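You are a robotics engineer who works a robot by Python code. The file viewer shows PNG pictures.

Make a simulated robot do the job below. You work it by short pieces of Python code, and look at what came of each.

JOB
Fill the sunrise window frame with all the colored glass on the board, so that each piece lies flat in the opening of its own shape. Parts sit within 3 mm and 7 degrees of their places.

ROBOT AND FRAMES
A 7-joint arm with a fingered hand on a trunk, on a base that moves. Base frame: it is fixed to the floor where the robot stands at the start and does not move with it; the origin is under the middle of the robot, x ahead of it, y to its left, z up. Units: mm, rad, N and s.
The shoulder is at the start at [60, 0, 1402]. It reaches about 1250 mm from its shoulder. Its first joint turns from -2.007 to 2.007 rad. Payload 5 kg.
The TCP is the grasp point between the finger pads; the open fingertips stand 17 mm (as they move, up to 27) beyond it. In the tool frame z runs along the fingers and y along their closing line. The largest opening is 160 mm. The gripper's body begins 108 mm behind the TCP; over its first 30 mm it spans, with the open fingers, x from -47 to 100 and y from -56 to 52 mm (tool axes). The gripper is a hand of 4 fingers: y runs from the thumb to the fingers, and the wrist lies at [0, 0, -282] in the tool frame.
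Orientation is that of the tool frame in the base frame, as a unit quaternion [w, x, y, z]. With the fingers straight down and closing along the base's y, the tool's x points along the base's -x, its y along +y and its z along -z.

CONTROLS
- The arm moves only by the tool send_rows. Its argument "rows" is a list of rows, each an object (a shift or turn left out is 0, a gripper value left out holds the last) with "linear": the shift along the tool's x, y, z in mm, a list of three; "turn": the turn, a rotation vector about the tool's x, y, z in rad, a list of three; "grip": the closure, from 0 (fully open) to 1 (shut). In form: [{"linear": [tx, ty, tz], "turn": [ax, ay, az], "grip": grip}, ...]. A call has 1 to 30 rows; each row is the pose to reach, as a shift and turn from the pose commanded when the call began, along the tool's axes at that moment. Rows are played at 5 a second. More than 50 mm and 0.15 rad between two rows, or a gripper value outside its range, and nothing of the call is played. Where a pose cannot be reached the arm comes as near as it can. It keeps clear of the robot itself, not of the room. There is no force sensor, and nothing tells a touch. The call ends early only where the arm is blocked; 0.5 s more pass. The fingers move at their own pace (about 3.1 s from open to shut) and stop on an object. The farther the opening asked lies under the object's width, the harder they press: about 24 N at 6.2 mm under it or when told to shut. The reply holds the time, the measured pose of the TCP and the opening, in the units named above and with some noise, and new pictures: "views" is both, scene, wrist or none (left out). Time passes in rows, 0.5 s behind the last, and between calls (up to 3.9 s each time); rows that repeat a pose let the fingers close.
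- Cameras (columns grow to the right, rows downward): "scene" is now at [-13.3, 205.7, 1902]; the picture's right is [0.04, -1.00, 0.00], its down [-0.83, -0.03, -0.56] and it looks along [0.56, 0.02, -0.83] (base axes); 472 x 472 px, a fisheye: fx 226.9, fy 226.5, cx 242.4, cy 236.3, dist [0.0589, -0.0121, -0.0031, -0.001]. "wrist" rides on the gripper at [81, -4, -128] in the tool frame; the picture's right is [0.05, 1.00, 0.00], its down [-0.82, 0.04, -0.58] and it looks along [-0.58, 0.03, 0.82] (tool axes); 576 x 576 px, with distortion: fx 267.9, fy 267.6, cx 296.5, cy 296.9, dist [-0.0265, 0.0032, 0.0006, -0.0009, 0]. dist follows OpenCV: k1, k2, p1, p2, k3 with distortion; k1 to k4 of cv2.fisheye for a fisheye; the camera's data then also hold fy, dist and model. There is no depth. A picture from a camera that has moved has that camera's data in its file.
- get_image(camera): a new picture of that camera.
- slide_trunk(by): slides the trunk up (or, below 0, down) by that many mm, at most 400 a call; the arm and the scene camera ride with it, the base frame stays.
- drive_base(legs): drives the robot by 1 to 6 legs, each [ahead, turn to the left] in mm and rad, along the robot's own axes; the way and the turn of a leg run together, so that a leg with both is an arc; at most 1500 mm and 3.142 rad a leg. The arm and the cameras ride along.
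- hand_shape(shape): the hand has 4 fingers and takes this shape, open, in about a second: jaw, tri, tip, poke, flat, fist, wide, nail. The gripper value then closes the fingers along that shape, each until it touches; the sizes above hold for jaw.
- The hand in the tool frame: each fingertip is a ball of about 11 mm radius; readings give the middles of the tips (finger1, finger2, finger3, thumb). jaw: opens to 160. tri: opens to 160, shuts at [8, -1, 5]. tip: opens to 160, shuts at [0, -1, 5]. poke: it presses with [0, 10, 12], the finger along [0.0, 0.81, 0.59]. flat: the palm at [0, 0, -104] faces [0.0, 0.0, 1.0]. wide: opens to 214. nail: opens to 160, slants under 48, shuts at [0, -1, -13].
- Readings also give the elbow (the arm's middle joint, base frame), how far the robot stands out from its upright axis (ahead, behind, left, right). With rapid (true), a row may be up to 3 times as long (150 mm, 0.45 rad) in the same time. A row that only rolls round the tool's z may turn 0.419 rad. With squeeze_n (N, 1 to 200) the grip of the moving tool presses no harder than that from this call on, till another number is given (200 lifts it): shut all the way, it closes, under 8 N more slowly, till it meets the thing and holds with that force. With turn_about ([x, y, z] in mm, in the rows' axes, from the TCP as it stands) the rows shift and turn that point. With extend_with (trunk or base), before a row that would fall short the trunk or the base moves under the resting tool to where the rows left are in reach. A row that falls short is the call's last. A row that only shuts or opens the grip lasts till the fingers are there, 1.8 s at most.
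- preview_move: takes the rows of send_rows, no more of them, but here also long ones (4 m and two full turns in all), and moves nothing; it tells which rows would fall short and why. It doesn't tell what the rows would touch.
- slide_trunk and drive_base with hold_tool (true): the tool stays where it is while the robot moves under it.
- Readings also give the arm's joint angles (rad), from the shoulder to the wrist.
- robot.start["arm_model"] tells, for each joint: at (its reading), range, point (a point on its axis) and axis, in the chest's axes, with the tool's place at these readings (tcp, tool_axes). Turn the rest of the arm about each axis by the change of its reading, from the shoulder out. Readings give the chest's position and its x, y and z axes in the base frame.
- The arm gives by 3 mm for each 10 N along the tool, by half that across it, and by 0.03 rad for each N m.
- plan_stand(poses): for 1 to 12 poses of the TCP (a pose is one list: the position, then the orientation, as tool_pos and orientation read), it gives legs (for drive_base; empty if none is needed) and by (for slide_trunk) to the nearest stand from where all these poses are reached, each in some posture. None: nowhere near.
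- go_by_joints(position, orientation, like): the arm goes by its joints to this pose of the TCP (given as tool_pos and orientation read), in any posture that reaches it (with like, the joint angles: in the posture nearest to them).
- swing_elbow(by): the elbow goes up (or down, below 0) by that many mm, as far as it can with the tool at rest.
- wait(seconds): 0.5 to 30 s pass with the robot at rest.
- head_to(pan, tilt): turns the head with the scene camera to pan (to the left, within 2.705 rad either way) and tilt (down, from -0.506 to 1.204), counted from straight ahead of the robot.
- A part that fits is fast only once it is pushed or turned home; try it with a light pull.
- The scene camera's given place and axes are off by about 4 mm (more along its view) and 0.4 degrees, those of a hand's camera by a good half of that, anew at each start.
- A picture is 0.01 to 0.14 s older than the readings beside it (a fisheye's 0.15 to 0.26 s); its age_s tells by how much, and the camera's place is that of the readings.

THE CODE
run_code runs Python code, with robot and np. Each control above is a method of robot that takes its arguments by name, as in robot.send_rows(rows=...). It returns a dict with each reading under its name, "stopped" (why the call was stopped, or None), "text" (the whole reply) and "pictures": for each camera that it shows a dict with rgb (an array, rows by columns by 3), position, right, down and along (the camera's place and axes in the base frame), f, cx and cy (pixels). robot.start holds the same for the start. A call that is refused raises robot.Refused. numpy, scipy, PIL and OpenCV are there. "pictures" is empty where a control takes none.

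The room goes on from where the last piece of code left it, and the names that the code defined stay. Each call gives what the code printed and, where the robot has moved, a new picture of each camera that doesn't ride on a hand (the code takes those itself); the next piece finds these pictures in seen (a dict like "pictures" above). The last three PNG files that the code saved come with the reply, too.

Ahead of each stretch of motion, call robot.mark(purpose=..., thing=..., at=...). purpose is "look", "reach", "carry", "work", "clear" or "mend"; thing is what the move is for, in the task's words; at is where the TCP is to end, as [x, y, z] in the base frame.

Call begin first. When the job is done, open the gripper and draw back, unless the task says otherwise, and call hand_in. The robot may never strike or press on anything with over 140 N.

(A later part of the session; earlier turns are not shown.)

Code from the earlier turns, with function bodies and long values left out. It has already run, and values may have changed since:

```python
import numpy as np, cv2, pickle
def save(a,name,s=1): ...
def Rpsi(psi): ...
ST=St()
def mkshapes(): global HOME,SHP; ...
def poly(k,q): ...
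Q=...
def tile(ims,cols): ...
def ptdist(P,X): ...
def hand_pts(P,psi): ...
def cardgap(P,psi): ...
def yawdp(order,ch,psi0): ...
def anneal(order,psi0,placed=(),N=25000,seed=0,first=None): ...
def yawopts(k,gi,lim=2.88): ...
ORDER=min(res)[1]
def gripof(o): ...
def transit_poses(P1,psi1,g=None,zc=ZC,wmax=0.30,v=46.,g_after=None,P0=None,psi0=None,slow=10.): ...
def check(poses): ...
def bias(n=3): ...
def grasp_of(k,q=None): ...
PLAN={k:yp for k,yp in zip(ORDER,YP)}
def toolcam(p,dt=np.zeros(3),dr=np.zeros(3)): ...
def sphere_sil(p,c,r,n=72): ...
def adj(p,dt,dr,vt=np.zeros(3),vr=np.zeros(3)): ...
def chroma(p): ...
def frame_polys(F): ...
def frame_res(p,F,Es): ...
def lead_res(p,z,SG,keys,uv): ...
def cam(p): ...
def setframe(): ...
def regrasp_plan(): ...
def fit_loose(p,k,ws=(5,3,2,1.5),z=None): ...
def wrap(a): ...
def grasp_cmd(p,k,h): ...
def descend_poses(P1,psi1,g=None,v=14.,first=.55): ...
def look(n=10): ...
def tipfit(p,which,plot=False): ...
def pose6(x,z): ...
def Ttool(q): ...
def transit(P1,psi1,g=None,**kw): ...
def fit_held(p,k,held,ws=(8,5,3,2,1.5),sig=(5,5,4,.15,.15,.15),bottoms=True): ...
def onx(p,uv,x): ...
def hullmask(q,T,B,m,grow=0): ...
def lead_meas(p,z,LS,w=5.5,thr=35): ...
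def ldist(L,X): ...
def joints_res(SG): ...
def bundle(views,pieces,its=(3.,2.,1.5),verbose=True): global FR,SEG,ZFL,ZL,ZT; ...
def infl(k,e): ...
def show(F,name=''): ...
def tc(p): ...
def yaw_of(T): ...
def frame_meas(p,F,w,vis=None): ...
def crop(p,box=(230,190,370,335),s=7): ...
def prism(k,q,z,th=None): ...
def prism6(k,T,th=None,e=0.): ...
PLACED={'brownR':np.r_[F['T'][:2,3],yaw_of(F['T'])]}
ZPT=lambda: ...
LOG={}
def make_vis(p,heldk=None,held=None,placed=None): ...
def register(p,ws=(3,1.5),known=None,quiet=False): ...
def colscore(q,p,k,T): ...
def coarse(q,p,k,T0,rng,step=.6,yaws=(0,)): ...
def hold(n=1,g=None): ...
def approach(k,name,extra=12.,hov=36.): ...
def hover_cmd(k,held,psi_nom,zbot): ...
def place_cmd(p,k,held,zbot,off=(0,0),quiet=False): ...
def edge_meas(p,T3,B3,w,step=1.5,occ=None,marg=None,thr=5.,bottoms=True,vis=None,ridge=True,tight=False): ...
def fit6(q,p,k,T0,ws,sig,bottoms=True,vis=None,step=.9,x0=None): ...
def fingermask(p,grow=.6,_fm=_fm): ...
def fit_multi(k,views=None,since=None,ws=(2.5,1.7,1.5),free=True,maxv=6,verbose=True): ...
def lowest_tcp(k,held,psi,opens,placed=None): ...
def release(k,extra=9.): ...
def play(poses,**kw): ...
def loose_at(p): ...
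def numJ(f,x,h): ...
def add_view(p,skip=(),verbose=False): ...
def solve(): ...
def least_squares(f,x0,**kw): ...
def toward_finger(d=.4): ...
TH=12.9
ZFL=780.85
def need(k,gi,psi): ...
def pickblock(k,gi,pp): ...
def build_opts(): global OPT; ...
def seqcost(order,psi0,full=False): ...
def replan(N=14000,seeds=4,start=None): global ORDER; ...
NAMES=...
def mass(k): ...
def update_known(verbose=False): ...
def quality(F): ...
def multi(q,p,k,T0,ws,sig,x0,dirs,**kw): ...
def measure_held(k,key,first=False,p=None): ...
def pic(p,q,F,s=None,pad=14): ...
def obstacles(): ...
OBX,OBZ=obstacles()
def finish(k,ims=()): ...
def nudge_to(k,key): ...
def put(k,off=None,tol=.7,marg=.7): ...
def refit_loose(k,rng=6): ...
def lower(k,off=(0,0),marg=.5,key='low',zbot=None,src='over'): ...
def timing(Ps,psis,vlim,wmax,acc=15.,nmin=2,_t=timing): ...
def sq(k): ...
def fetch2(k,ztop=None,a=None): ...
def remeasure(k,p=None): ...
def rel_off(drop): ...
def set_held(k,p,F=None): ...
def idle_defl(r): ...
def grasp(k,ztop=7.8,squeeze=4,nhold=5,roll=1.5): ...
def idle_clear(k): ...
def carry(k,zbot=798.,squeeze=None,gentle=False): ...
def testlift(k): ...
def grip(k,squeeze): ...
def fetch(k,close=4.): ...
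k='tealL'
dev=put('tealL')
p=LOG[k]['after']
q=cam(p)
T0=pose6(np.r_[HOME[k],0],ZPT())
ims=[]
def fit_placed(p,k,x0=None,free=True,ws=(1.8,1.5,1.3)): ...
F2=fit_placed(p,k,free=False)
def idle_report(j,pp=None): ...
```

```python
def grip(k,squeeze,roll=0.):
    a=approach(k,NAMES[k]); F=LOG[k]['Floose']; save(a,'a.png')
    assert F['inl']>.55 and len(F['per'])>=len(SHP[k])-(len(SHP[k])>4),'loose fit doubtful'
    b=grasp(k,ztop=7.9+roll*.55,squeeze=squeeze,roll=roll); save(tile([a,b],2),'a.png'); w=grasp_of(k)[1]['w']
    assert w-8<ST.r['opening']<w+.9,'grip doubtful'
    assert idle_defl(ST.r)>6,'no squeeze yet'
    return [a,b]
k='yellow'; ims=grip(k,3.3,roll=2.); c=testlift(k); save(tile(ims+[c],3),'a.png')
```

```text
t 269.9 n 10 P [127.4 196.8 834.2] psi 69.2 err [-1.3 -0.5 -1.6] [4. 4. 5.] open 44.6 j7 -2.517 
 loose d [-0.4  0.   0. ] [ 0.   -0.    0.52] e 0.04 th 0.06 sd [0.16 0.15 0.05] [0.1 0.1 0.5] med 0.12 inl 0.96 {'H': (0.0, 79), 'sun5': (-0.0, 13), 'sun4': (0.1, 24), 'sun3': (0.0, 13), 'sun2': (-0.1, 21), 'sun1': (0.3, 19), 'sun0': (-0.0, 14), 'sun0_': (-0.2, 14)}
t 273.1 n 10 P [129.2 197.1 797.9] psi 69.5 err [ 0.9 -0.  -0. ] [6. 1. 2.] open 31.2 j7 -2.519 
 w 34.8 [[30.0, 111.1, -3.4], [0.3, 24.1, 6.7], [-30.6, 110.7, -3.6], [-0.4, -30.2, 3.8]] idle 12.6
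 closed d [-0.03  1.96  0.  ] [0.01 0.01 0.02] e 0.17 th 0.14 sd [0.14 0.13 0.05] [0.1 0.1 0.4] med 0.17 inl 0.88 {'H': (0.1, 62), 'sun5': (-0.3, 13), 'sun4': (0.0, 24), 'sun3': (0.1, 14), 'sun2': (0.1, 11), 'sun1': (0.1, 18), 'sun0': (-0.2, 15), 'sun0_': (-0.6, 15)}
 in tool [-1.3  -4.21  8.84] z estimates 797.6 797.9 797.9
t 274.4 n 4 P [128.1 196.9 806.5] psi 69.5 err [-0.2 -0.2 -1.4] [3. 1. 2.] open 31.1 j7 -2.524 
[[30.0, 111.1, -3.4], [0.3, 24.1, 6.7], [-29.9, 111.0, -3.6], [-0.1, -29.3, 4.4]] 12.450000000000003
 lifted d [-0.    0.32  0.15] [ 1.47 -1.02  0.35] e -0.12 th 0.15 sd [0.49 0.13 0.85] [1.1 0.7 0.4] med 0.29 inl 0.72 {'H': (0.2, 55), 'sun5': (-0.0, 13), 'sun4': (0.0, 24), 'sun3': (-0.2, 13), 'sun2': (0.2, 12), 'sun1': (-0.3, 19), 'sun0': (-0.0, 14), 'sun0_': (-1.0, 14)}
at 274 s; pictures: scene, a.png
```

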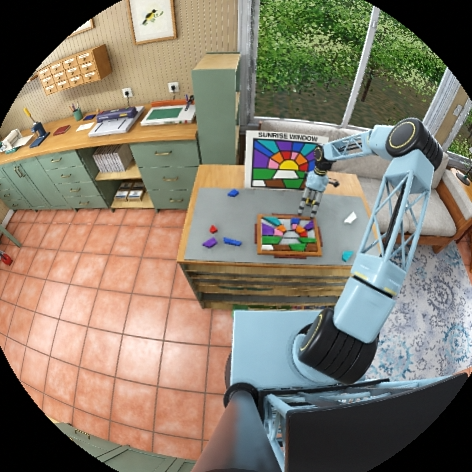

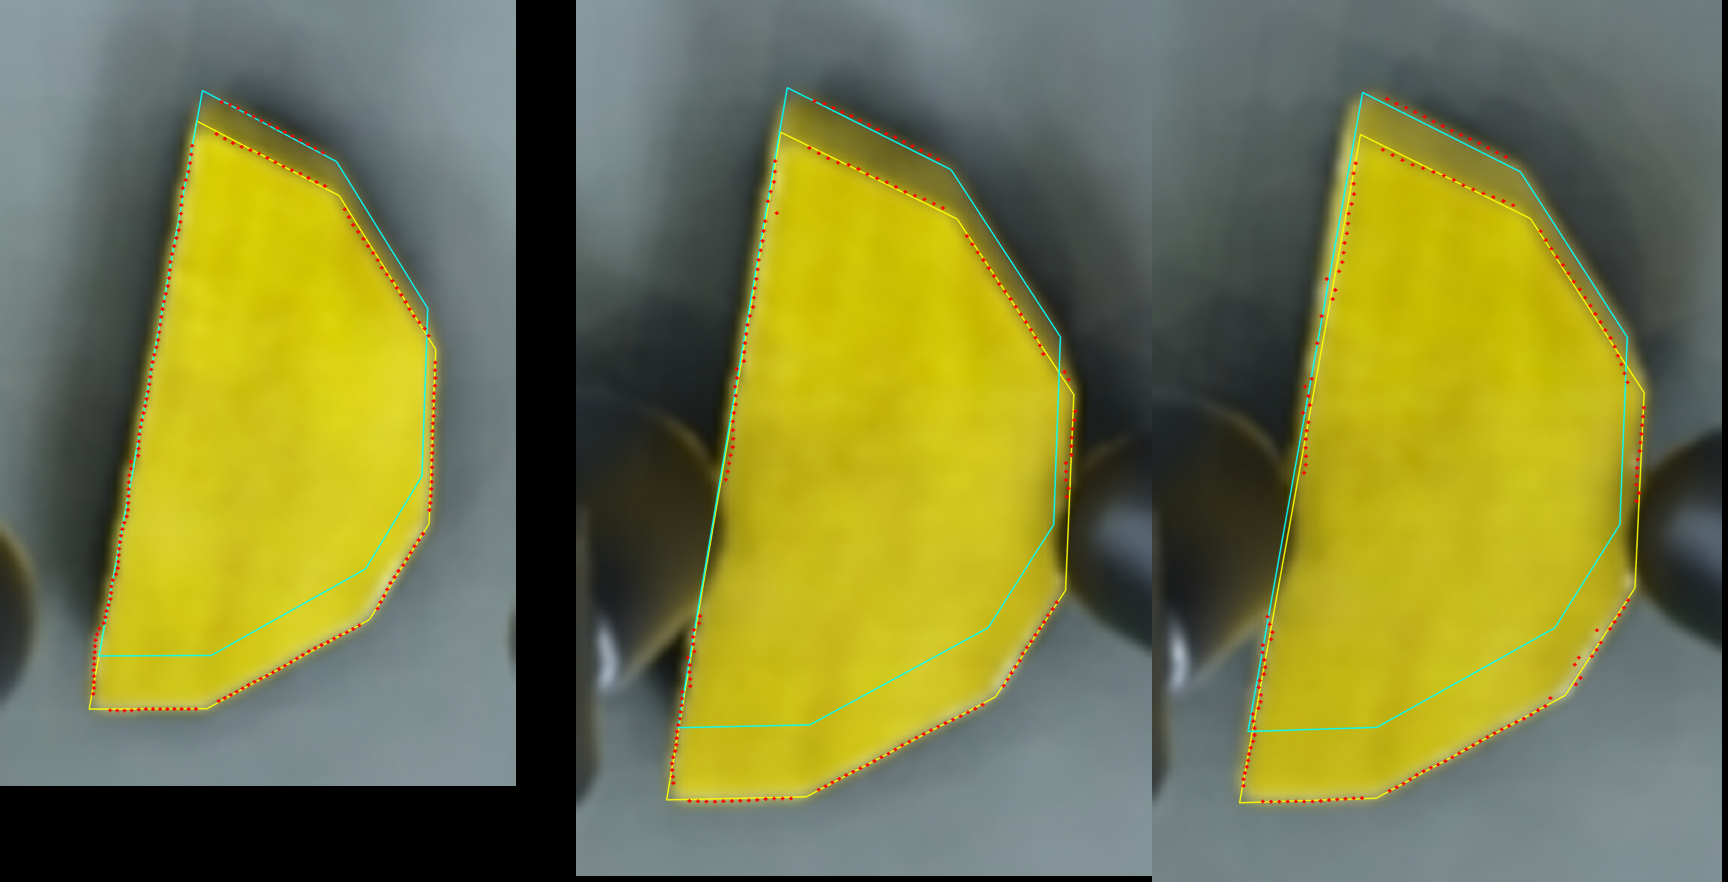

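```python
p=LOG[k]['closed']; Fc=set_held(k,p)
c=carry(k,squeeze=4.2); save(c,'a.png')
for j in ('purpleR','orange1','tealL'): fit_multi(j)
```

```text
closed d [-0.03  1.96  0.  ] [0.01 0.01 0.02] e 0.17 th 0.14 sd [0.14 0.13 0.05] [0.1 0.1 0.4] med 0.17 inl 0.88 {'H': (0.1, 62), 'sun5': (-0.3, 13), 'sun4': (0.0, 24), 'sun3': (0.1, 14), 'sun2': (0.1, 11), 'sun1': (0.1, 18), 'sun0': (-0.2, 15), 'sun0_': (-0.6, 15)}
 in tool [-1.3  -4.21  8.84] z estimates 797.6 797.9 797.9
t 279.4 n 23 P [ 11.7  -0.  819.1] psi -81.3 err [-0.5  0.4 -1.6] [ 3. -2.  3.] open 30.7 j7 -0.264 
  [[30.0, 103.3, -1.2], [0.1, 24.8, 7.6], [-29.9, 104.8, -1.9], [-0.1, -29.3, 4.4]]
 held d [ 0.05  0.3  -0.08] [ 0.46  0.81 -0.02] e 0.06 th 0.17 sd [0.29 0.14 0.45] [0.9 0.6 0.4] med 0.30 inl 0.73 {'H': (0.0, 59), 'sun5': (-0.2, 13), 'sun4': (0.2, 24), 'sun3': (0.1, 13), 'sun2': (-0.1, 16), 'sun1': (-0.9, 18), 'sun0': (0.1, 14), 'sun0_': (-1.3, 14)}
 reg [-0.56 -0.24 -0.44] [-0.9  2.3 -0.3] [(12, 0.09), (152, 0.08), (496, 0.18)] sd [0.09 0.07 0.09] act-cmd [ 0.3  0.1 -1.3] [ 4. -0.  3.]
 piece-home [0.11 0.21] yaw 0.19 bottom z 797.8 tilt [0.5 1.9] worst corner 0.37
purpleR  4 views  dxy [0.58 1.31] yaw 0.4 dz 0.70±0.26 tilt [2.2 0.8] ± [0.8 0.8] corners [ 0.1  1.8  0.7 -0.1] e 0.04 med 0.28
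orange1  3 views  dxy [ 0.75 -0.02] yaw 0.8 dz 0.69±0.30 tilt [-1.1  0.6] ± [1.5 1.3] corners [1.  1.  0.6 0.2] e 0.01 med 0.37
tealL    2 views  dxy [-0.66  0.52] yaw -0.7 dz -0.33±0.33 tilt [ 1.1 -0.8] ± [1.3 0.8] corners [ 0.2 -0.7 -0.6 -0.2] e 0.03 med 0.24
at 279 s; pictures: scene, a.png
```

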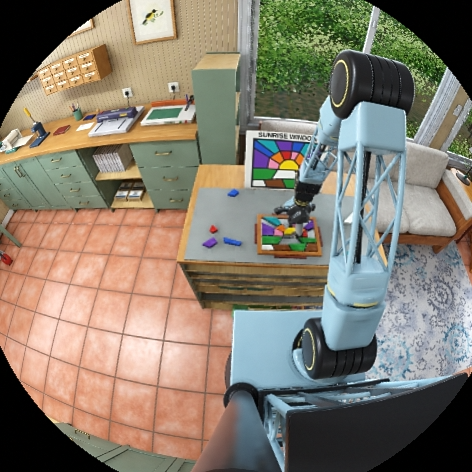

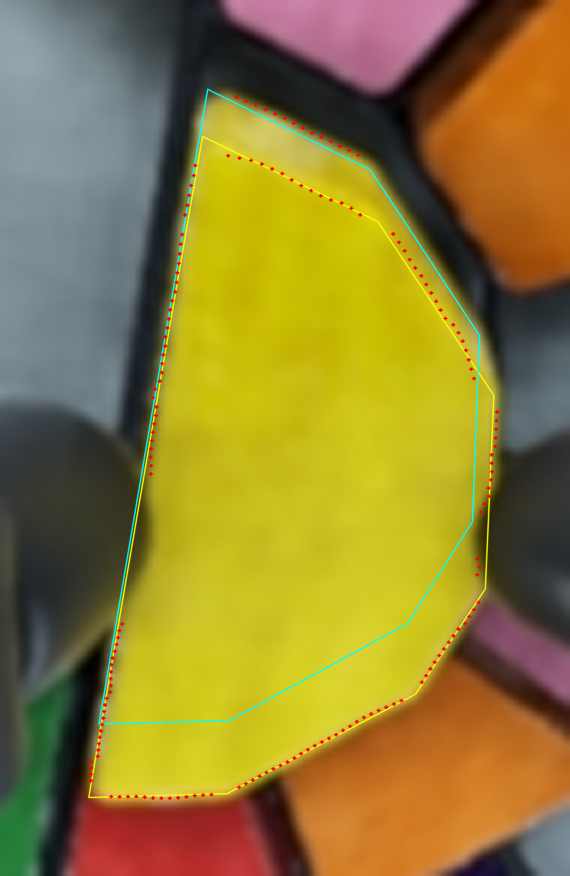

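```python
dev=put('yellow'); print('dev',dev)
assert dev<1.7
update_known(); fetch('purpleT')
```

```text
lowest TCP (finger, thumb, idle) [803.3 803.1 799.7] bottom 782.4, drop 1.5
t 280.7 n 6 P [1.320e+01 1.000e-01 8.032e+02] psi -81.3 err [ 0.9  0.5 -2. ] [ 3. -2.  6.] open 30.7 j7 -0.264 
 held d [0.21 0.04 0.04] [ 0.06 -0.36  0.04] e 0.09 th 0.16 sd [0.13 0.1  0.14] [0.2 0.4 0.2] med 0.31 inl 0.69 {'H': (0.2, 60), 'sun5': (-0.2, 13), 'sun4': (0.2, 24), 'sun3': (0.2, 13), 'sun2': (0.3, 15), 'sun1': (-0.7, 16), 'sun0': (-0.3, 12), 'sun0_': (-1.0, 14)}
 reg [-0.   -1.48 -0.07] [-1.8  2.  -0.9] [(8, 0.09), (129, 0.09), (497, 0.2)] sd [0.08 0.06 0.08] act-cmd [ 0.6 -0.4 -2.2] [ 3. -0.  4.]
 piece-home [ 0.34 -0.45] yaw 0.20 bottom z 781.3 tilt [0.2 2. ] worst corner 0.70
 off [0.05 0.07] miss 0.73
t 281.6 n 4 P [ 12.3  -1.5 803.2] psi -81.5 err [ 0.3 -1.6 -2. ] [ 5.  4. -1.] open 30.7 j7 -0.265 
 held d [0.13 0.06 0.02] [ 0.07 -0.35  0.02] e 0.08 th -0.03 sd [0.13 0.1  0.14] [0.2 0.4 0.2] med 0.25 inl 0.85 {'H': (0.1, 58), 'sun5': (-0.3, 13), 'sun4': (0.2, 24), 'sun3': (0.1, 13), 'sun2': (0.2, 14), 'sun1': (-0.5, 15), 'sun0': (-0.3, 14), 'sun0_': (0.1, 14)}
 reg [ 0.14  0.   -0.98] [-0.6  2.  -0.3] [(6, 0.14), (131, 0.09), (511, 0.2)] sd [0.08 0.06 0.08] act-cmd [ 0.1 -0.9 -1.9] [ 4.  7. -1.]
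 piece-home [-0.66 -0.34] yaw -0.33 bottom z 781.6 tilt [0.3 1.9] worst corner 0.94
 miss 1.02
Traceback (most recent call last):
  File "code110", line 1, in <module>
    dev=put('yellow'); print('dev',dev)
  File "code76", line 9, in put
    save(a,'b.png'); assert p['dev']<tol+.1,'not centred'
                            ^^^^^^^^^^^^^^^
AssertionError: not centred
at 282 s; pictures: scene, b.png
```

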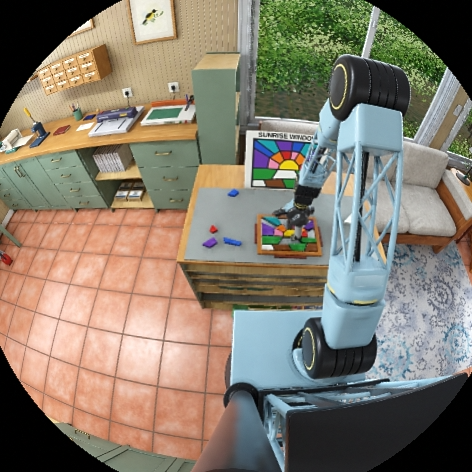

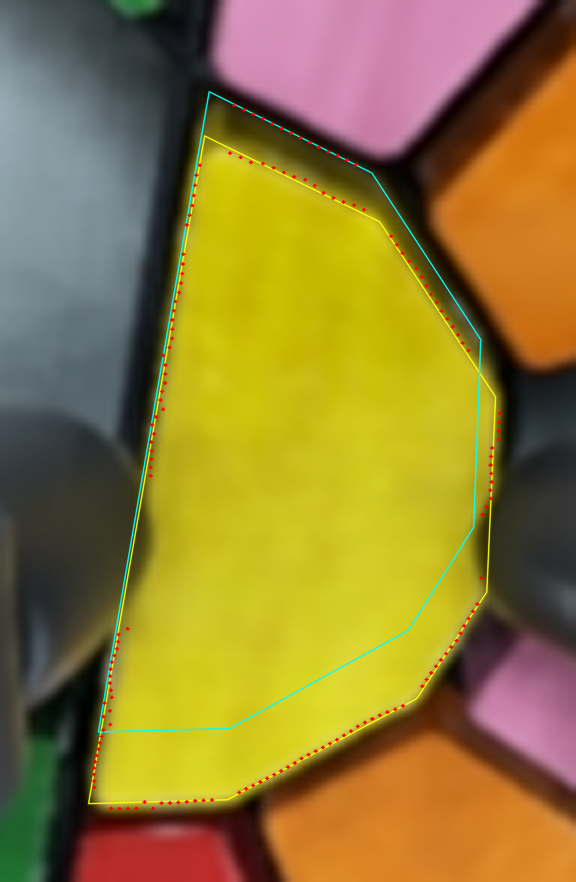

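```python
def put(k,off=None,tol=.7,marg=.7):
    H=LOG[k]['held']; w=grasp_of(k)[1]['w']; drop=max(max(lowest_tcp(k,H,ST.psi,(w-3,w+8)))+marg-H[2,3]-TH-ZFL,0)
    off=rel_off(drop) if off is None else off
    a=lower(k,off=off,marg=marg); p=LOG[k]['low']; place_cmd(p,k,LOG[k]['held'],790.,np.array(off),quiet=True); print(' off',off.round(2),'miss %.2f'%p['dev'])
    inside=(Ttool(cam(p))@LOG[k]['held'])[2,3]-TH<782.6
    if p['dev']>tol and not inside:
        a=nudge_to(k,'low'); p=LOG[k]['low']; place_cmd(p,k,LOG[k]['held'],790.,np.array(off),quiet=True); print(' miss %.2f'%p['dev'])
    save(a,'b.png'); assert inside or p['dev']<tol+.1,'not centred'
    return finish(k,[a])
dev=finish('yellow'); print('dev',dev)
assert dev<1.7
update_known(); fetch('purpleT')
```

```text
t 283.3 n 1 P [ 12.2  -1.5 803.4] psi -81.5 err [ 0.3 -1.6 -1.8] [ 5.  4. -1.] open 43.6 j7 -0.265 
 reg [ 0.04 -0.01 -0.98] [-0.5  1.9 -0.5] [(6, 0.14), (145, 0.08), (577, 0.2)] sd [0.08 0.06 0.08] act-cmd [ 0.  -0.9 -1.7] [ 4.  7. -1.]
 placed, free d [-0.74 -0.29 -0.1 ] [-0.69  0.42 -0.05] e 0.01 th 0.00 sd [0.6  0.17 1.12] [1.4 0.7 0.5] med 0.19 inl 0.91 {'H': (0.0, 79), 'sun5': (-0.1, 13), 'sun4': (0.1, 24), 'sun3': (-0.1, 13), 'sun2': (0.1, 21), 'sun1': (-0.4, 16), 'sun0': (0.1, 14)}
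 placed, flat d [-0.84 -0.33 -0.  ] [-0.    0.   -0.04] e -0.05 th 0.00 sd [0.19 0.11 0.05] [0.1 0.1 0.5] med 0.22 inl 0.90 {'H': (-0.0, 79), 'sun5': (0.0, 13), 'sun4': (0.2, 24), 'sun3': (-0.1, 13), 'sun2': (-0.0, 21), 'sun1': (-0.5, 16), 'sun0': (0.2, 14)}
 shift in tool axes [ 0.88 -0.21  0.01]
 moved on release (tool axes) [ 0.19 -0.01] hand moved [ 0.09  0.01 -0.2 ] yaw 0.29
 worst corner now 0.92
dev 0.9223443053351632
t 286.7 n 14 P [-341.3  -63.9  834.5] psi -49.0 err [-1.2 -0.5 -1.3] [ 1.  4. -0.] open 43.6 j7 -0.066 
 outline match [(0.96, [-343.3, -60.6], 39), (0.772, [-343.4, -60.9], -141)] expected [-342.  -63.] 40
 loose d [-0.52 -0.13  0.  ] [-0.   -0.    1.57] e 0.12 th 0.03 sd [0.18 0.16 0.05] [0.1 0.1 0.5] med 0.26 inl 0.82 {'top': (-0.2, 62), 'ray2': (-0.1, 38), 'ray2_': (-0.1, 38), 'ring2': (-0.0, 41), 'ray3': (-0.2, 31)}
t 289.5 n 10 P [-340.9  -61.6  796.9] psi -48.6 err [ 0.2 -0.4  0.1] [-3. -3.  2.] open 31.2 j7 -0.065 
 w 32.8 [[29.7, 117.1, -8.9], [-0.1, 24.2, 5.4], [-29.9, 113.5, -5.8], [0.1, -29.0, 3.8]] idle 8.2
t 290.0 n 2 P [-340.9  -61.6  796.9] psi -48.6 err [ 0.2 -0.4  0.1] [-3. -3.  2.] open 30.7 j7 -0.065 
   [[30.0, 107.5, -2.1], [-0.1, 24.2, 5.4], [-29.5, 108.9, -3.5], [0.1, -29.0, 3.8]] idle 15.3
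 closed d [ 2.27 -1.85  0.  ] [ 0.   -0.   -0.59] e 0.20 th -0.02 sd [0.18 0.15 0.05] [0.1 0.1 0.4] med 0.32 inl 0.75 {'top': (-0.0, 59), 'ray2': (-0.3, 34), 'ray2_': (0.0, 39), 'ring2': (-0.0, 27), 'ray3': (-0.7, 23)}
 in tool [ 0.69 -0.03  8.16] z estimates 797.3 796.9 796.8
t 293.8 n 17 P [ -8.2  69.8 818. ] psi -88.6 err [-0.5  0.5 -2.1] [ 0.  0. -1.] open 29.7 j7 -0.143 
  [[29.8, 105.1, -2.3], [-0.1, 24.2, 5.4], [-29.9, 106.7, -0.2], [0.1, -29.0, 3.8]]
 held d [-0.26  0.32 -0.14] [0.14 0.26 0.4 ] e 0.06 th 0.19 sd [0.31 0.14 0.45] [1.  0.8 0.5] med 0.34 inl 0.65 {'top': (-0.1, 54), 'ray2': (0.2, 35), 'ray2_': (-1.0, 38), 'ring2': (-0.0, 31), 'ray3': (-0.0, 31)}
 reg [-0.37  0.81 -0.91] [-0.   2.9 -0.6] [(0, 0), (157, 0.11), (559, 0.15)] sd [0.08 0.07 0.12] act-cmd [ 0.   0.7 -2.4] [-1.  1. -1.]
 piece-home [0.2 1. ] yaw -0.48 bottom z 796.7 tilt [0.4 0. ] worst corner 1.33
at 294 s; pictures: scene, b.png, a.png
```

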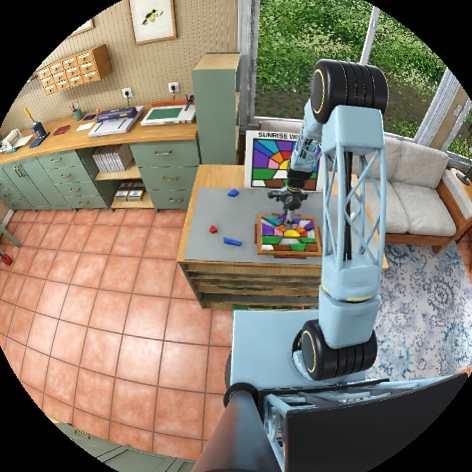

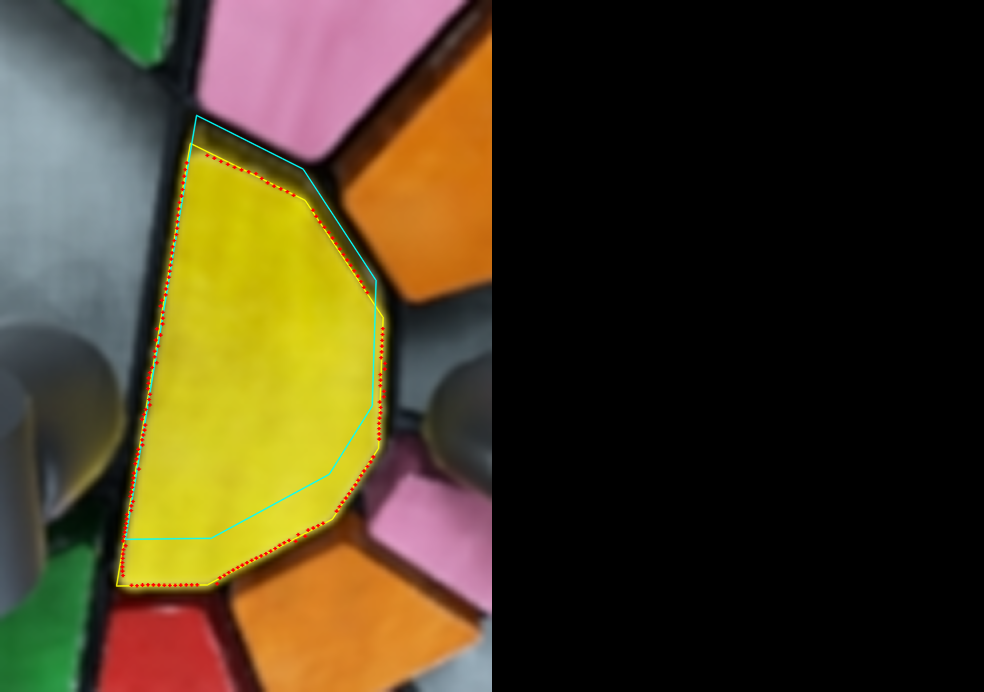

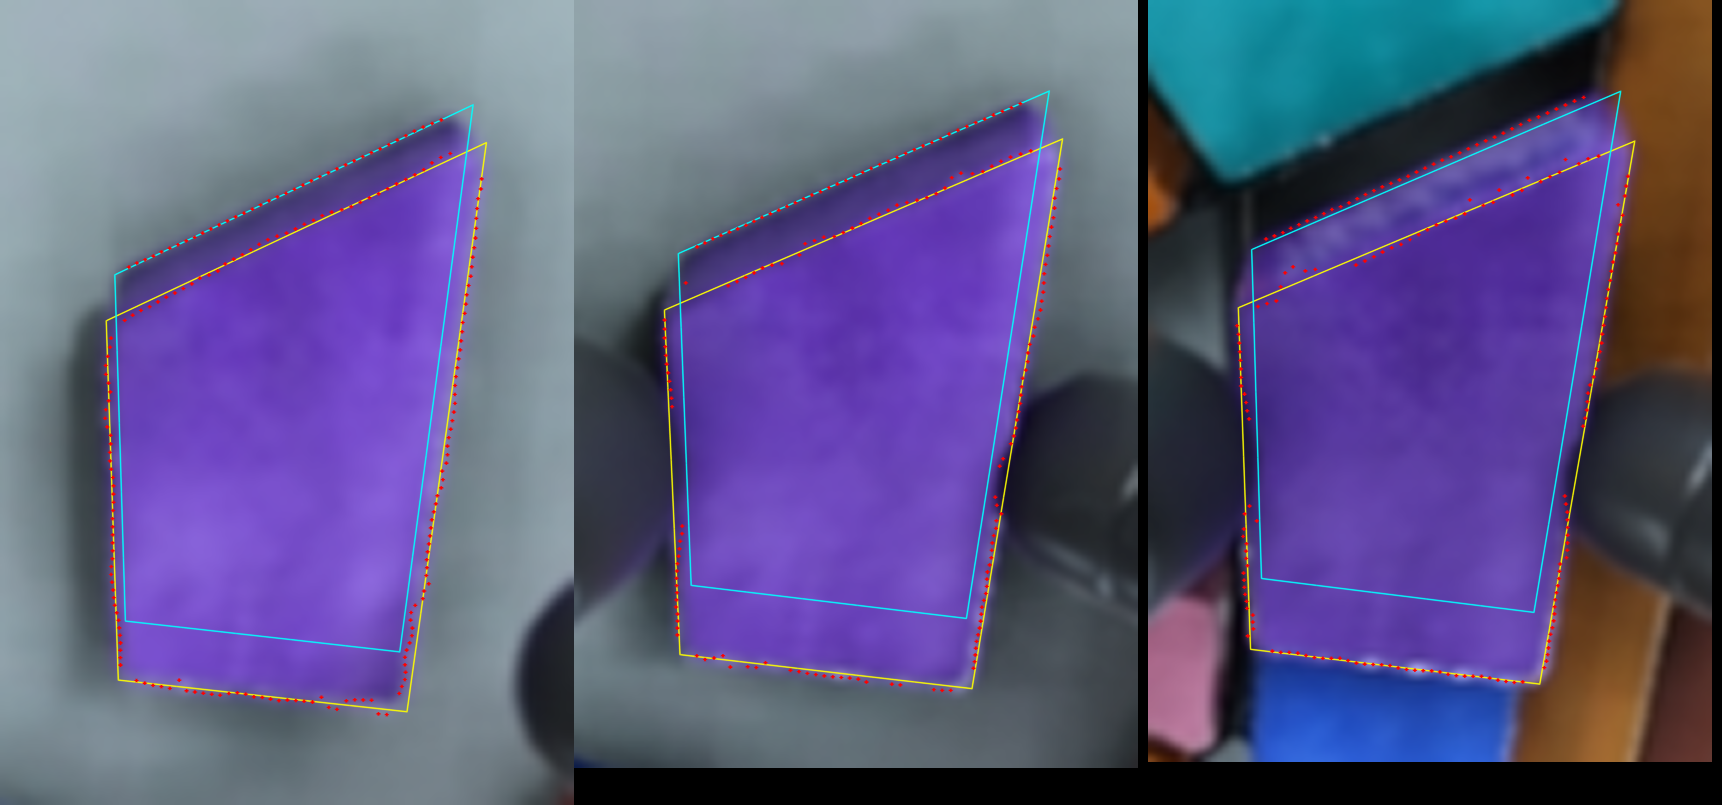

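```python
dev=put('purpleT'); print('dev',dev)
assert dev<1.7
update_known(); fetch('blueL')
```

```text
lowest TCP (finger, thumb, idle) [808.7 807.8 802.1] bottom 788.5, drop 7.6
t 294.9 n 5 P [ -8.5  68.4 809.7] psi -88.1 err [-0.8 -0.5 -1.3] [ 2. -4. -1.] open 29.7 j7 -0.148 
 held d [-0.04 -0.03 -0.02] [ 0.01  0.03 -0.  ] e 0.04 th 0.19 sd [0.14 0.1  0.14] [0.2 0.4 0.2] med 0.28 inl 0.68 {'top': (0.0, 54), 'ray2': (0.2, 31), 'ray2_': (-1.0, 34), 'ring2': (-0.1, 29), 'ray3': (-0.0, 31)}
 reg [-0.22  0.76 -0.71] [0.  1.2 0.4] [(0, 0), (151, 0.13), (530, 0.14)] sd [0.09 0.07 0.12] act-cmd [-0.4 -0.1 -1.8] [ 0. -0. -2.]
 piece-home [-0.09 -0.08] yaw -0.00 bottom z 788.3 tilt [ 0.4 -0.1] worst corner 0.12
 off [0.3  0.31] miss 0.55
t 296.4 n 1 P [ -6.7  69.1 810.3] psi -88.1 err [ 1.1  0.2 -0.7] [ 2. -4. -1.] open 41.2 j7 -0.15 
 reg [ 0.58  0.08 -0.24] [0.5 0.9 0.5] [(0, 0), (153, 0.13), (556, 0.14)] sd [0.09 0.07 0.11] act-cmd [ 0.4  0.  -2.3] [-0. -1. -1.]
 placed, free d [-0.84  0.46  0.38] [-1.22 -0.73  0.27] e 0.09 th 0.00 sd [0.63 0.13 1.13] [1.7 0.9 0.5] med 0.17 inl 0.97 {'top': (-0.0, 62), 'ray2': (-0.0, 38), 'ring2': (-0.0, 41), 'ray3': (0.0, 31)}
 placed, flat d [-0.55  0.42  0.  ] [-0.   -0.    0.55] e 0.17 th 0.00 sd [0.17 0.11 0.05] [0.1 0.1 0.4] med 0.21 inl 0.94 {'top': (-0.0, 63), 'ray2': (-0.1, 39), 'ring2': (0.1, 41), 'ray3': (-0.1, 31)}
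 shift in tool axes [ 0.53  0.44 -0.  ]
 moved on release (tool axes) [0.45 0.51] hand moved [-0.79  0.06  0.51] yaw 0.55
 worst corner now 0.97
dev 0.9672467575076239
t 299.0 n 11 P [-250.8  -53.2  834.3] psi -103.1 err [-0.6  0.4 -1.5] [0. 0. 2.] open 32.1 j7 0.482 
 loose d [ 0.92 -0.26  0.  ] [-0.    0.   -0.02] e 0.11 th 0.10 sd [0.24 0.14 0.05] [0.1 0.1 0.4] med 0.20 inl 0.90 {'left': (0.5, 19), 'left_': (-0.5, 24), 'ray1': (-0.1, 70), 'ring1': (-0.0, 15), 'dg1': (-0.1, 90)}
t 302.5 n 10 P [-249.   -54.6  796.9] psi -103.3 err [-0.4 -0.9  0.1] [-4.  1. -0.] open 15.5 j7 0.468 
 w 19.3 [[29.2, 109.8, -2.9], [-0.6, 16.2, 6.2], [-30.4, 112.9, -5.0], [0.0, -23.3, 3.9]] idle 12.2
 closed d [-1.71 -2.84 -0.  ] [0.   0.   0.15] e 0.11 th -0.01 sd [0.19 0.12 0.05] [0.1 0.1 0.3] med 0.21 inl 0.89 {'left': (-0.0, 20), 'left_': (0.0, 24), 'ray1': (-0.1, 60), 'ring1': (0.0, 15), 'dg1': (-0.2, 79)}
 in tool [ 1.62 -1.25  8.11] z estimates 797.1 796.9 796.8
t 305.6 n 13 P [-86.7  51.7 819.2] psi -122.4 err [ 0.3 -0.5 -0.8] [ 6. -1.  4.] open 15.5 j7 0.408 
  [[29.7, 105.2, -1.8], [0.3, 17.4, 5.8], [-30.2, 104.6, -1.3], [0.7, -21.9, 4.2]]
 held d [-0.1   0.34 -0.13] [ 0.27 -0.54 -0.03] e 0.08 th 0.13 sd [0.29 0.12 0.46] [1.1 0.6 0.3] med 0.19 inl 0.89 {'left': (0.1, 23), 'left_': (-0.5, 24), 'ray1': (-0.0, 52), 'ring1': (-0.0, 15), 'dg1': (-0.0, 86)}
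 reg [ 0.41  0.66 -0.59] [0.8 0.7 1.1] [(0, 0), (76, 0.13), (459, 0.16)] sd [0.21 0.1  0.22] act-cmd [ 0.1 -0.7 -2. ] [5. 0. 3.]
 piece-home [ 0.41 -0.46] yaw 0.18 bottom z 797.1 tilt [-0.6 -0.1] worst corner 0.68
at 306 s; pictures: scene, b.png, a.png
```

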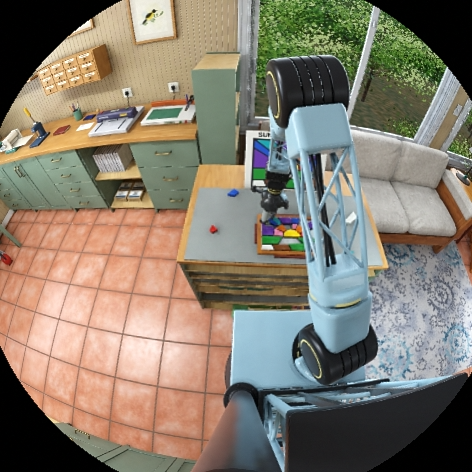

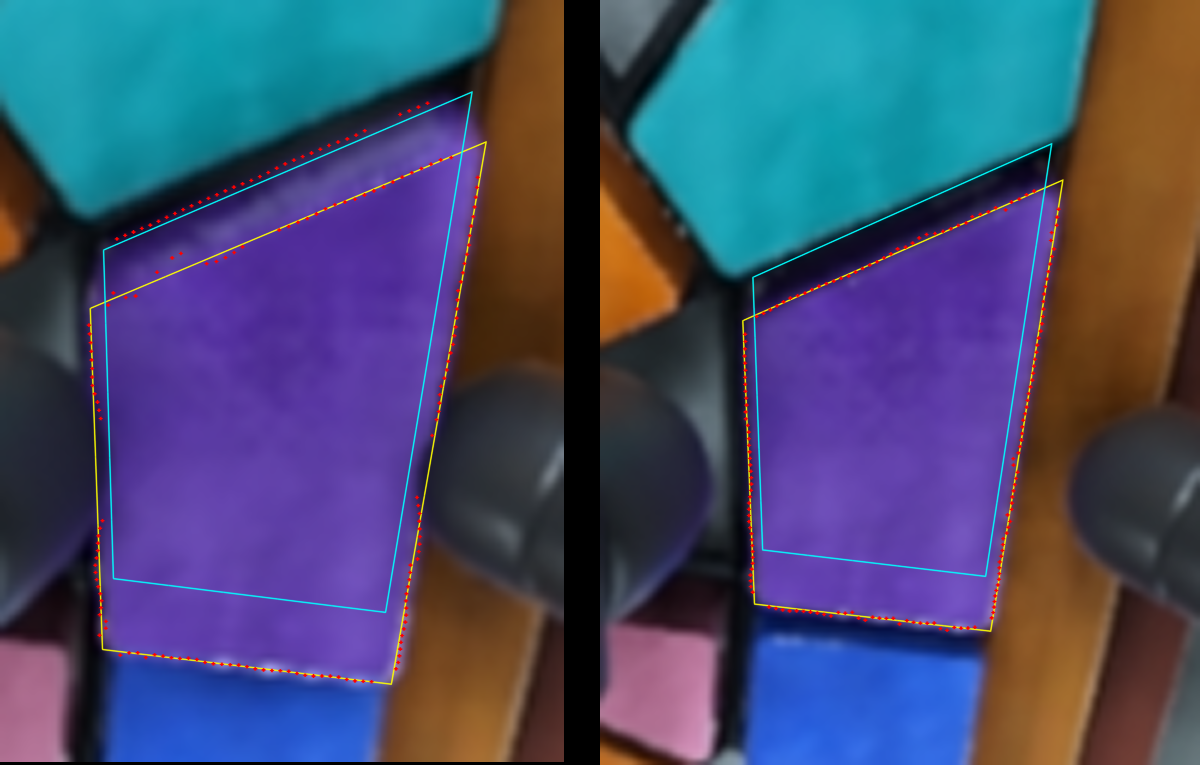

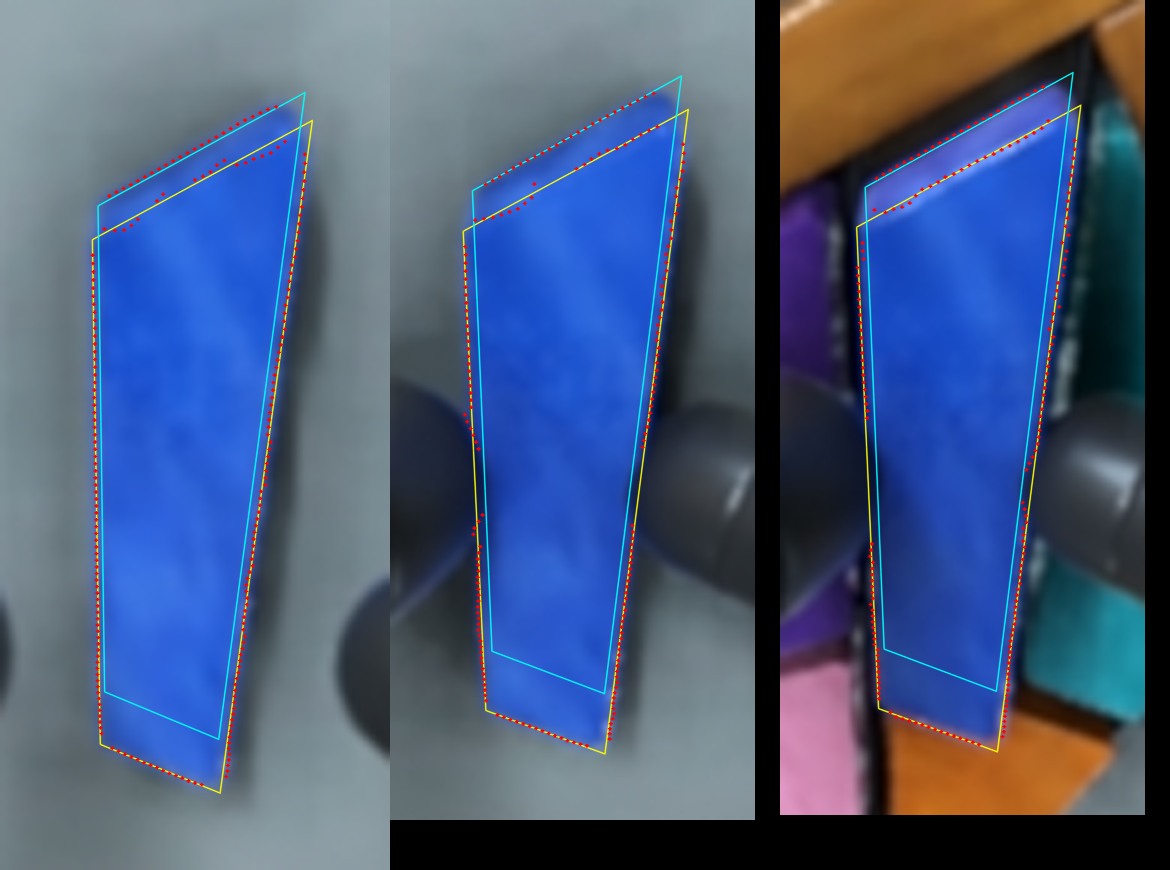

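```python
dev=put('blueL'); print('dev',dev)
assert dev<1.7
update_known(); fetch('red2')
```

```text
lowest TCP (finger, thumb, idle) [815.  815.  800.5] bottom 794.9, drop 14.0
t 306.5 n 4 P [-87.9  53.  816.8] psi -122.5 err [-1.1  0.6 -0.4] [ 6. -1.  4.] open 15.5 j7 0.408 
 held d [-0.   -0.02 -0.01] [0.01 0.05 0.  ] e 0.10 th 0.12 sd [0.14 0.1  0.14] [0.2 0.3 0.2] med 0.32 inl 0.90 {'left': (0.3, 23), 'left_': (-0.4, 24), 'ray1': (-0.1, 52), 'ring1': (0.0, 15), 'dg1': (-0.0, 85)}
 reg [-0.31 -0.67 -0.75] [-0.5  1.6  0.2] [(0, 0), (68, 0.14), (462, 0.14)] sd [0.22 0.1  0.22] act-cmd [-0.4 -0.2 -1.8] [5. 0. 3.]
 piece-home [0.06 0.23] yaw 0.15 bottom z 794.6 tilt [-0.6 -0.1] worst corner 0.35
 off [0.61 0.21] miss 0.63
t 308.0 n 1 P [-86.7  52.5 814.6] psi -122.5 err [ 0.1  0.1 -2.6] [ 6. -1.  4.] open 31.3 j7 0.407 
 reg [-0.2   0.25 -0.36] [-0.8  0.5  1.5] [(0, 0), (59, 0.15), (546, 0.14)] sd [0.21 0.11 0.23] act-cmd [ 0.1 -0.2 -2. ] [7. 1. 2.]
 placed, free d [ 0.13 -0.76  0.56] [0.18 0.99 0.04] e 0.16 th 0.00 sd [0.52 0.35 1.27] [2.3 1.6 0.4] med 0.20 inl 0.85 {'left': (-0.0, 24), 'ray1': (-0.1, 70), 'ring1': (0.1, 15), 'dg1': (-0.1, 90)}
 placed, flat d [ 0.28 -0.83 -0.  ] [ 0.    0.   -0.04] e 0.11 th 0.00 sd [0.19 0.17 0.05] [0.1 0.1 0.4] med 0.27 inl 0.82 {'left': (0.1, 24), 'ray1': (-0.3, 70), 'ring1': (0.2, 15), 'dg1': (-0.2, 90)}
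 shift in tool axes [-0.68 -0.56 -0.  ]
 moved on release (tool axes) [-0.76 -0.78] hand moved [-0.5   0.29  0.25] yaw -0.19
 worst corner now 0.90
dev 0.9004377255043943
t 310.5 n 10 P [-340.1    7.6  832.7] psi -131.1 err [-1.1 -0.5 -3.1] [0. 0. 3.] open 38.9 j7 0.962 
 loose d [ 0.64 -0.61 -0.  ] [ 0. -0. -0.] e -0.01 th -0.03 sd [0.15 0.16 0.05] [0.1 0.1 0.8] med 0.13 inl 0.95 {'ray2': (-0.0, 32), 'ray2_': (0.0, 32), 'sun2': (0.0, 18), 'ray3': (0.1, 25), 'ring2': (0.0, 36)}
t 313.3 n 10 P [-336.5    8.8  796.6] psi -131.1 err [ 0.1 -0.3 -0.2] [4. 1. 4.] open 24.1 j7 0.939 
 w 28.4 [[29.6, 117.6, -7.6], [-0.1, 25.6, 6.3], [-29.5, 118.1, -10.0], [-0.5, -22.3, 4.1]] idle 5.7
t 314.2 n 2 P [-336.6    8.8  796.7] psi -131.1 err [-0.  -0.3 -0.1] [2. 1. 4.] open 23.5 j7 0.937 
   [[29.9, 111.2, -4.8], [-0.1, 25.1, 7.2], [-29.4, 105.3, -0.7], [-0.5, -22.3, 4.1]] idle 15.2
 closed d [ 1.29 -0.27  0.  ] [0.   0.   1.19] e 0.02 th 0.08 sd [0.16 0.17 0.05] [0.1 0.1 0.7] med 0.23 inl 0.77 {'ray2': (-0.1, 32), 'ray2_': (-0.1, 32), 'sun2': (-0.0, 2), 'ray3': (-0.1, 25), 'ring2': (-0.0, 27)}
 in tool [2.36 4.2  7.76] z estimates 796.3 796.7 796.8
t 318.0 n 17 P [  2.9  31.4 818.3] psi -83.0 err [-0.3  1.  -1.4] [-1.  3. -1.] open 22.9 j7 -0.232 
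  [[29.9, 105.6, -1.6], [-0.2, 24.1, 7.0], [-29.4, 105.3, -0.7], [-0.1, -23.0, 3.8]]
 held d [ 0.49 -0.32  0.18] [-0.09  0.61 -0.01] e -0.06 th 0.04 sd [0.3  0.16 0.45] [1.  1.1 0.8] med 0.20 inl 0.88 {'ray2': (0.0, 32), 'ray2_': (-0.1, 32), 'sun2': (-0.0, 5), 'ray3': (0.1, 25), 'ring2': (0.0, 24)}
 reg [-0.52  0.6  -0.11] [-0.6  0.9 -0.4] [(0, 0), (168, 0.1), (594, 0.14)] sd [0.08 0.07 0.09] act-cmd [-0.4  0.3 -1.6] [-1.  3. -3.]
 piece-home [-0.98 -0.12] yaw -0.15 bottom z 797.3 tilt [ 0.6 -0.1] worst corner 1.03
at 318 s; pictures: scene, b.png, a.png
```

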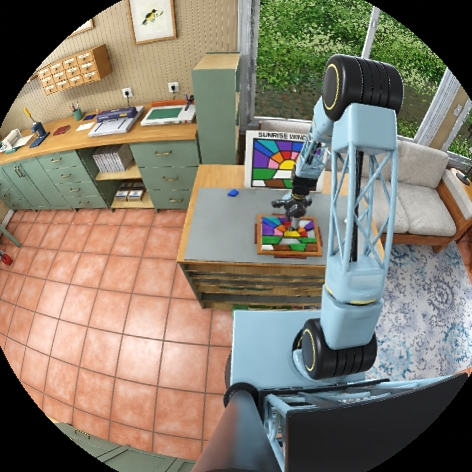

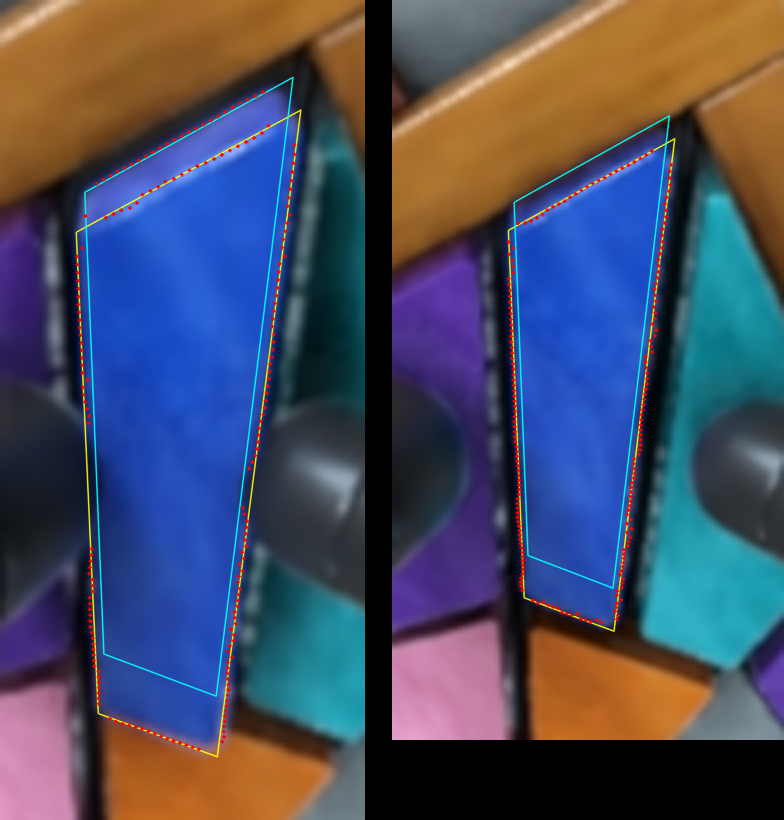

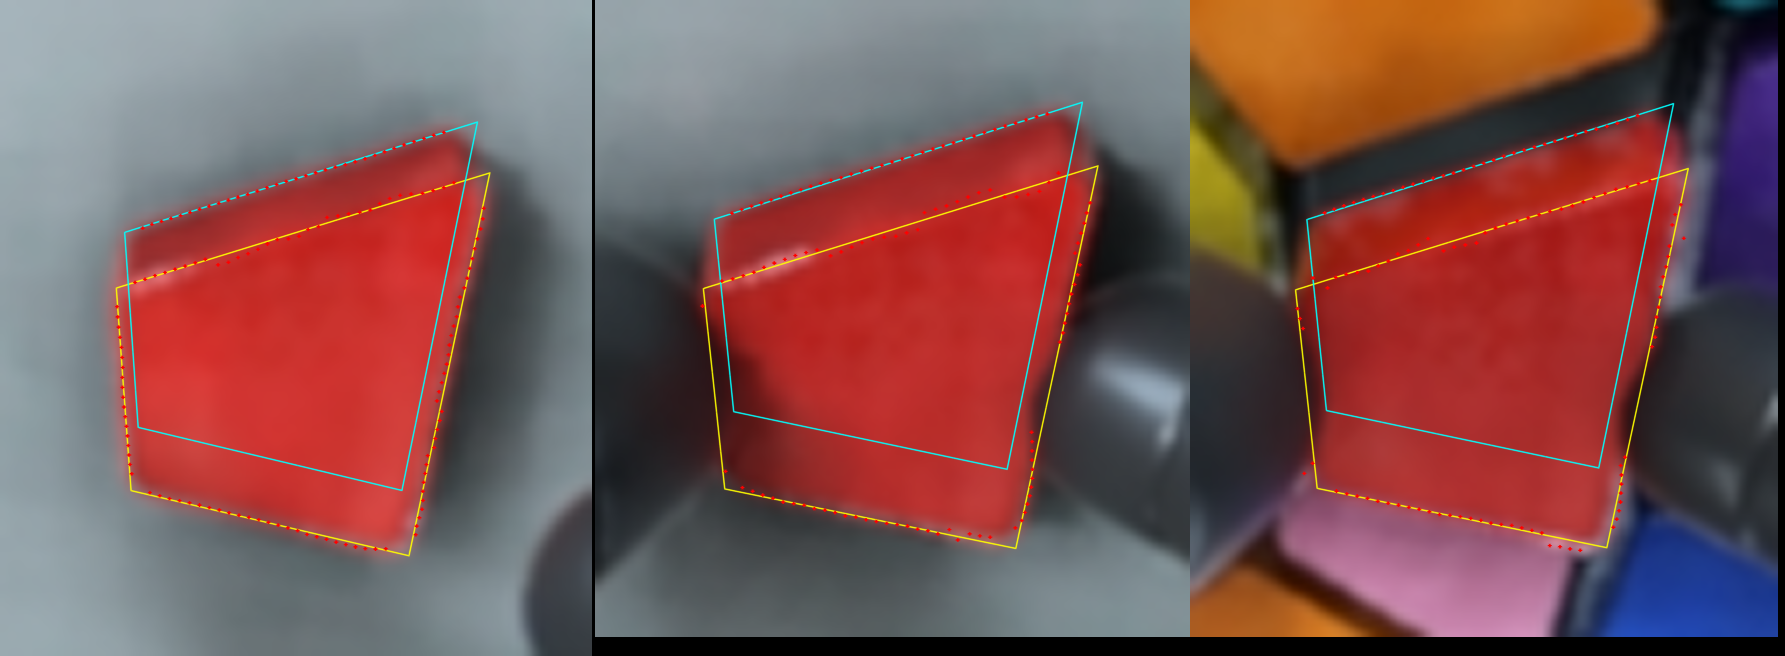

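```python
dev=put('red2'); print('dev',dev)
assert dev<1.7
update_known(); fetch('blueR')
```

```text
lowest TCP (finger, thumb, idle) [815.  815.  801.6] bottom 794.9, drop 14.1
t 318.9 n 4 P [  3.3  31.3 816.3] psi -82.9 err [-1.   0.1 -0.7] [-1.  3. -3.] open 22.9 j7 -0.232 
 held d [0.01 0.05 0.  ] [-0.    0.08  0.03] e -0.02 th -0.01 sd [0.13 0.13 0.14] [0.2 0.4 0.2] med 0.21 inl 0.82 {'ray2': (0.0, 28), 'ray2_': (0.0, 32), 'sun2': (-0.1, 4), 'ray3': (0.0, 25), 'ring2': (-0.1, 23)}
 reg [ 0.63 -0.52 -0.39] [-0.6  0.   0.1] [(0, 0), (169, 0.07), (600, 0.14)] sd [0.08 0.07 0.09] act-cmd [-0.4 -0.5 -1.4] [-2.  3. -5.]
 piece-home [ 0.02 -0.09] yaw -0.21 bottom z 794.8 tilt [0.7 0. ] worst corner 0.16
 off [0.34 0.55] miss 0.78
t 319.8 n 4 P [  4.3  32.2 815.3] psi -82.7 err [-0.3  0.3 -1.7] [-3. -1.  2.] open 22.9 j7 -0.237 
 held d [-0.03 -0.01 -0.01] [-0.    0.1   0.02] e -0.08 th 0.07 sd [0.14 0.12 0.14] [0.2 0.4 0.2] med 0.23 inl 0.76 {'ray2': (0.5, 30), 'ray2_': (-0.2, 32), 'sun2': (-0.1, 4), 'ray3': (0.0, 25), 'ring2': (0.0, 22)}
 reg [-0.11 -0.66 -0.08] [-0.6  0.8  0.1] [(0, 0), (171, 0.07), (594, 0.14)] sd [0.08 0.07 0.09] act-cmd [-0.  -0.2 -1.5] [-3.  1. -1.]
 piece-home [0.77 0.84] yaw 0.23 bottom z 794.7 tilt [0.7 0.1] worst corner 1.22
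 miss 0.60
t 321.3 n 1 P [  4.4  32.1 815. ] psi -82.7 err [-0.2  0.2 -2. ] [0. 0. 2.] open 45.5 j7 -0.237 
 reg [-0.16 -0.3  -0.47] [-0.5  1.2 -0.2] [(0, 0), (162, 0.07), (670, 0.14)] sd [0.08 0.07 0.09] act-cmd [ 0.1 -0.3 -1.8] [-1.  1. -1.]
 placed, free d [-0.76 -0.16  0.47] [-1.01 -0.48 -0.05] e 0.13 th 0.00 sd [0.64 0.17 1.21] [2.3 1.4 0.8] med 0.14 inl 0.89 {'ray2': (-0.0, 32), 'sun2': (-0.1, 19), 'ray3': (-0.1, 26), 'ring2': (-0.1, 36)}
 placed, flat d [-0.48 -0.14  0.  ] [-0.   -0.    0.27] e 0.18 th 0.00 sd [0.15 0.11 0.05] [0.1 0.1 0.6] med 0.18 inl 0.91 {'ray2': (-0.0, 32), 'sun2': (-0.0, 19), 'ray3': (-0.2, 26), 'ring2': (-0.1, 36)}
 shift in tool axes [ 0.5  -0.08  0.  ]
 moved on release (tool axes) [ 1.38 -0.82] hand moved [-0.09 -0.12  0.33] yaw 0.04
 worst corner now 0.59
dev 0.5894324134553949
t 324.7 n 13 P [-256.9  241.2  834.3] psi -41.0 err [ 0.5  0.4 -1.5] [-4.  3.  1.] open 46.5 j7 -0.49 
 outline match [(0.911, [-258.7, 242.7], 144), (0.777, [-258.5, 242.6], -36)] expected [-259.  241.] 140
 loose d [-0.05 -0.12  0.  ] [ 0.   -0.   -1.45] e 0.19 th 0.02 sd [0.16 0.13 0.05] [0.1 0.1 0.5] med 0.15 inl 0.91 {'right': (-0.1, 52), 'ray5': (-0.0, 38), 'ray5_': (-0.1, 38), 'ring5': (-0.1, 34), 'H': (-0.1, 34)}
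t 328.1 n 10 P [-255.2  242.6  796.6] psi -38.4 err [ 0.7  0.3 -0.2] [-2.  2. -1.] open 30.5 j7 -0.531 
 w 34.1 [[30.5, 106.6, -1.4], [0.1, 25.3, 6.6], [-30.2, 108.5, -1.6], [0.1, -28.9, 4.3]] idle 16.0
 closed d [ 1.96 -0.03  0.  ] [ 0.   -0.   -0.94] e 0.13 th 0.06 sd [0.15 0.13 0.05] [0.1 0.1 0.4] med 0.25 inl 0.85 {'right': (-0.1, 48), 'ray5': (0.1, 38), 'ray5_': (-0.1, 38), 'ring5': (-0.1, 19), 'H': (-0.2, 34)}
 in tool [1.71 0.37 7.9 ] z estimates 796.8 796.6 796.8
t 333.6 n 26 P [108.   -1.7 819.6] psi -180.0 err [-0.6 -1.  -0.2] [-4. -1.  3.] open 29.9 j7 0.817 
  [[30.0, 104.7, -1.1], [0.1, 25.3, 6.6], [-30.2, 106.0, -1.0], [0.1, -28.9, 4.3]]
 held d [-0.36  0.41 -0.16] [ 0.4   1.49 -0.14] e 0.05 th 0.20 sd [0.3  0.14 0.45] [1.  0.8 0.5] med 0.33 inl 0.72 {'right': (-0.1, 43), 'ray5': (0.2, 38), 'ray5_': (-0.8, 37), 'ring5': (-0.1, 22), 'H': (0.0, 34)}
 reg [-0.19 -1.12 -1.39] [-1.  -0.5 -0.8] [(0, 0), (183, 0.07), (650, 0.15)] sd [0.07 0.06 0.12] act-cmd [-0.4 -0.8 -1.9] [-2. -2.  4.]
 piece-home [-0.06 -1.  ] yaw 0.36 bottom z 797.3 tilt [ 0.2 -1.1] worst corner 1.12
at 334 s; pictures: scene, b.png, a.png
```

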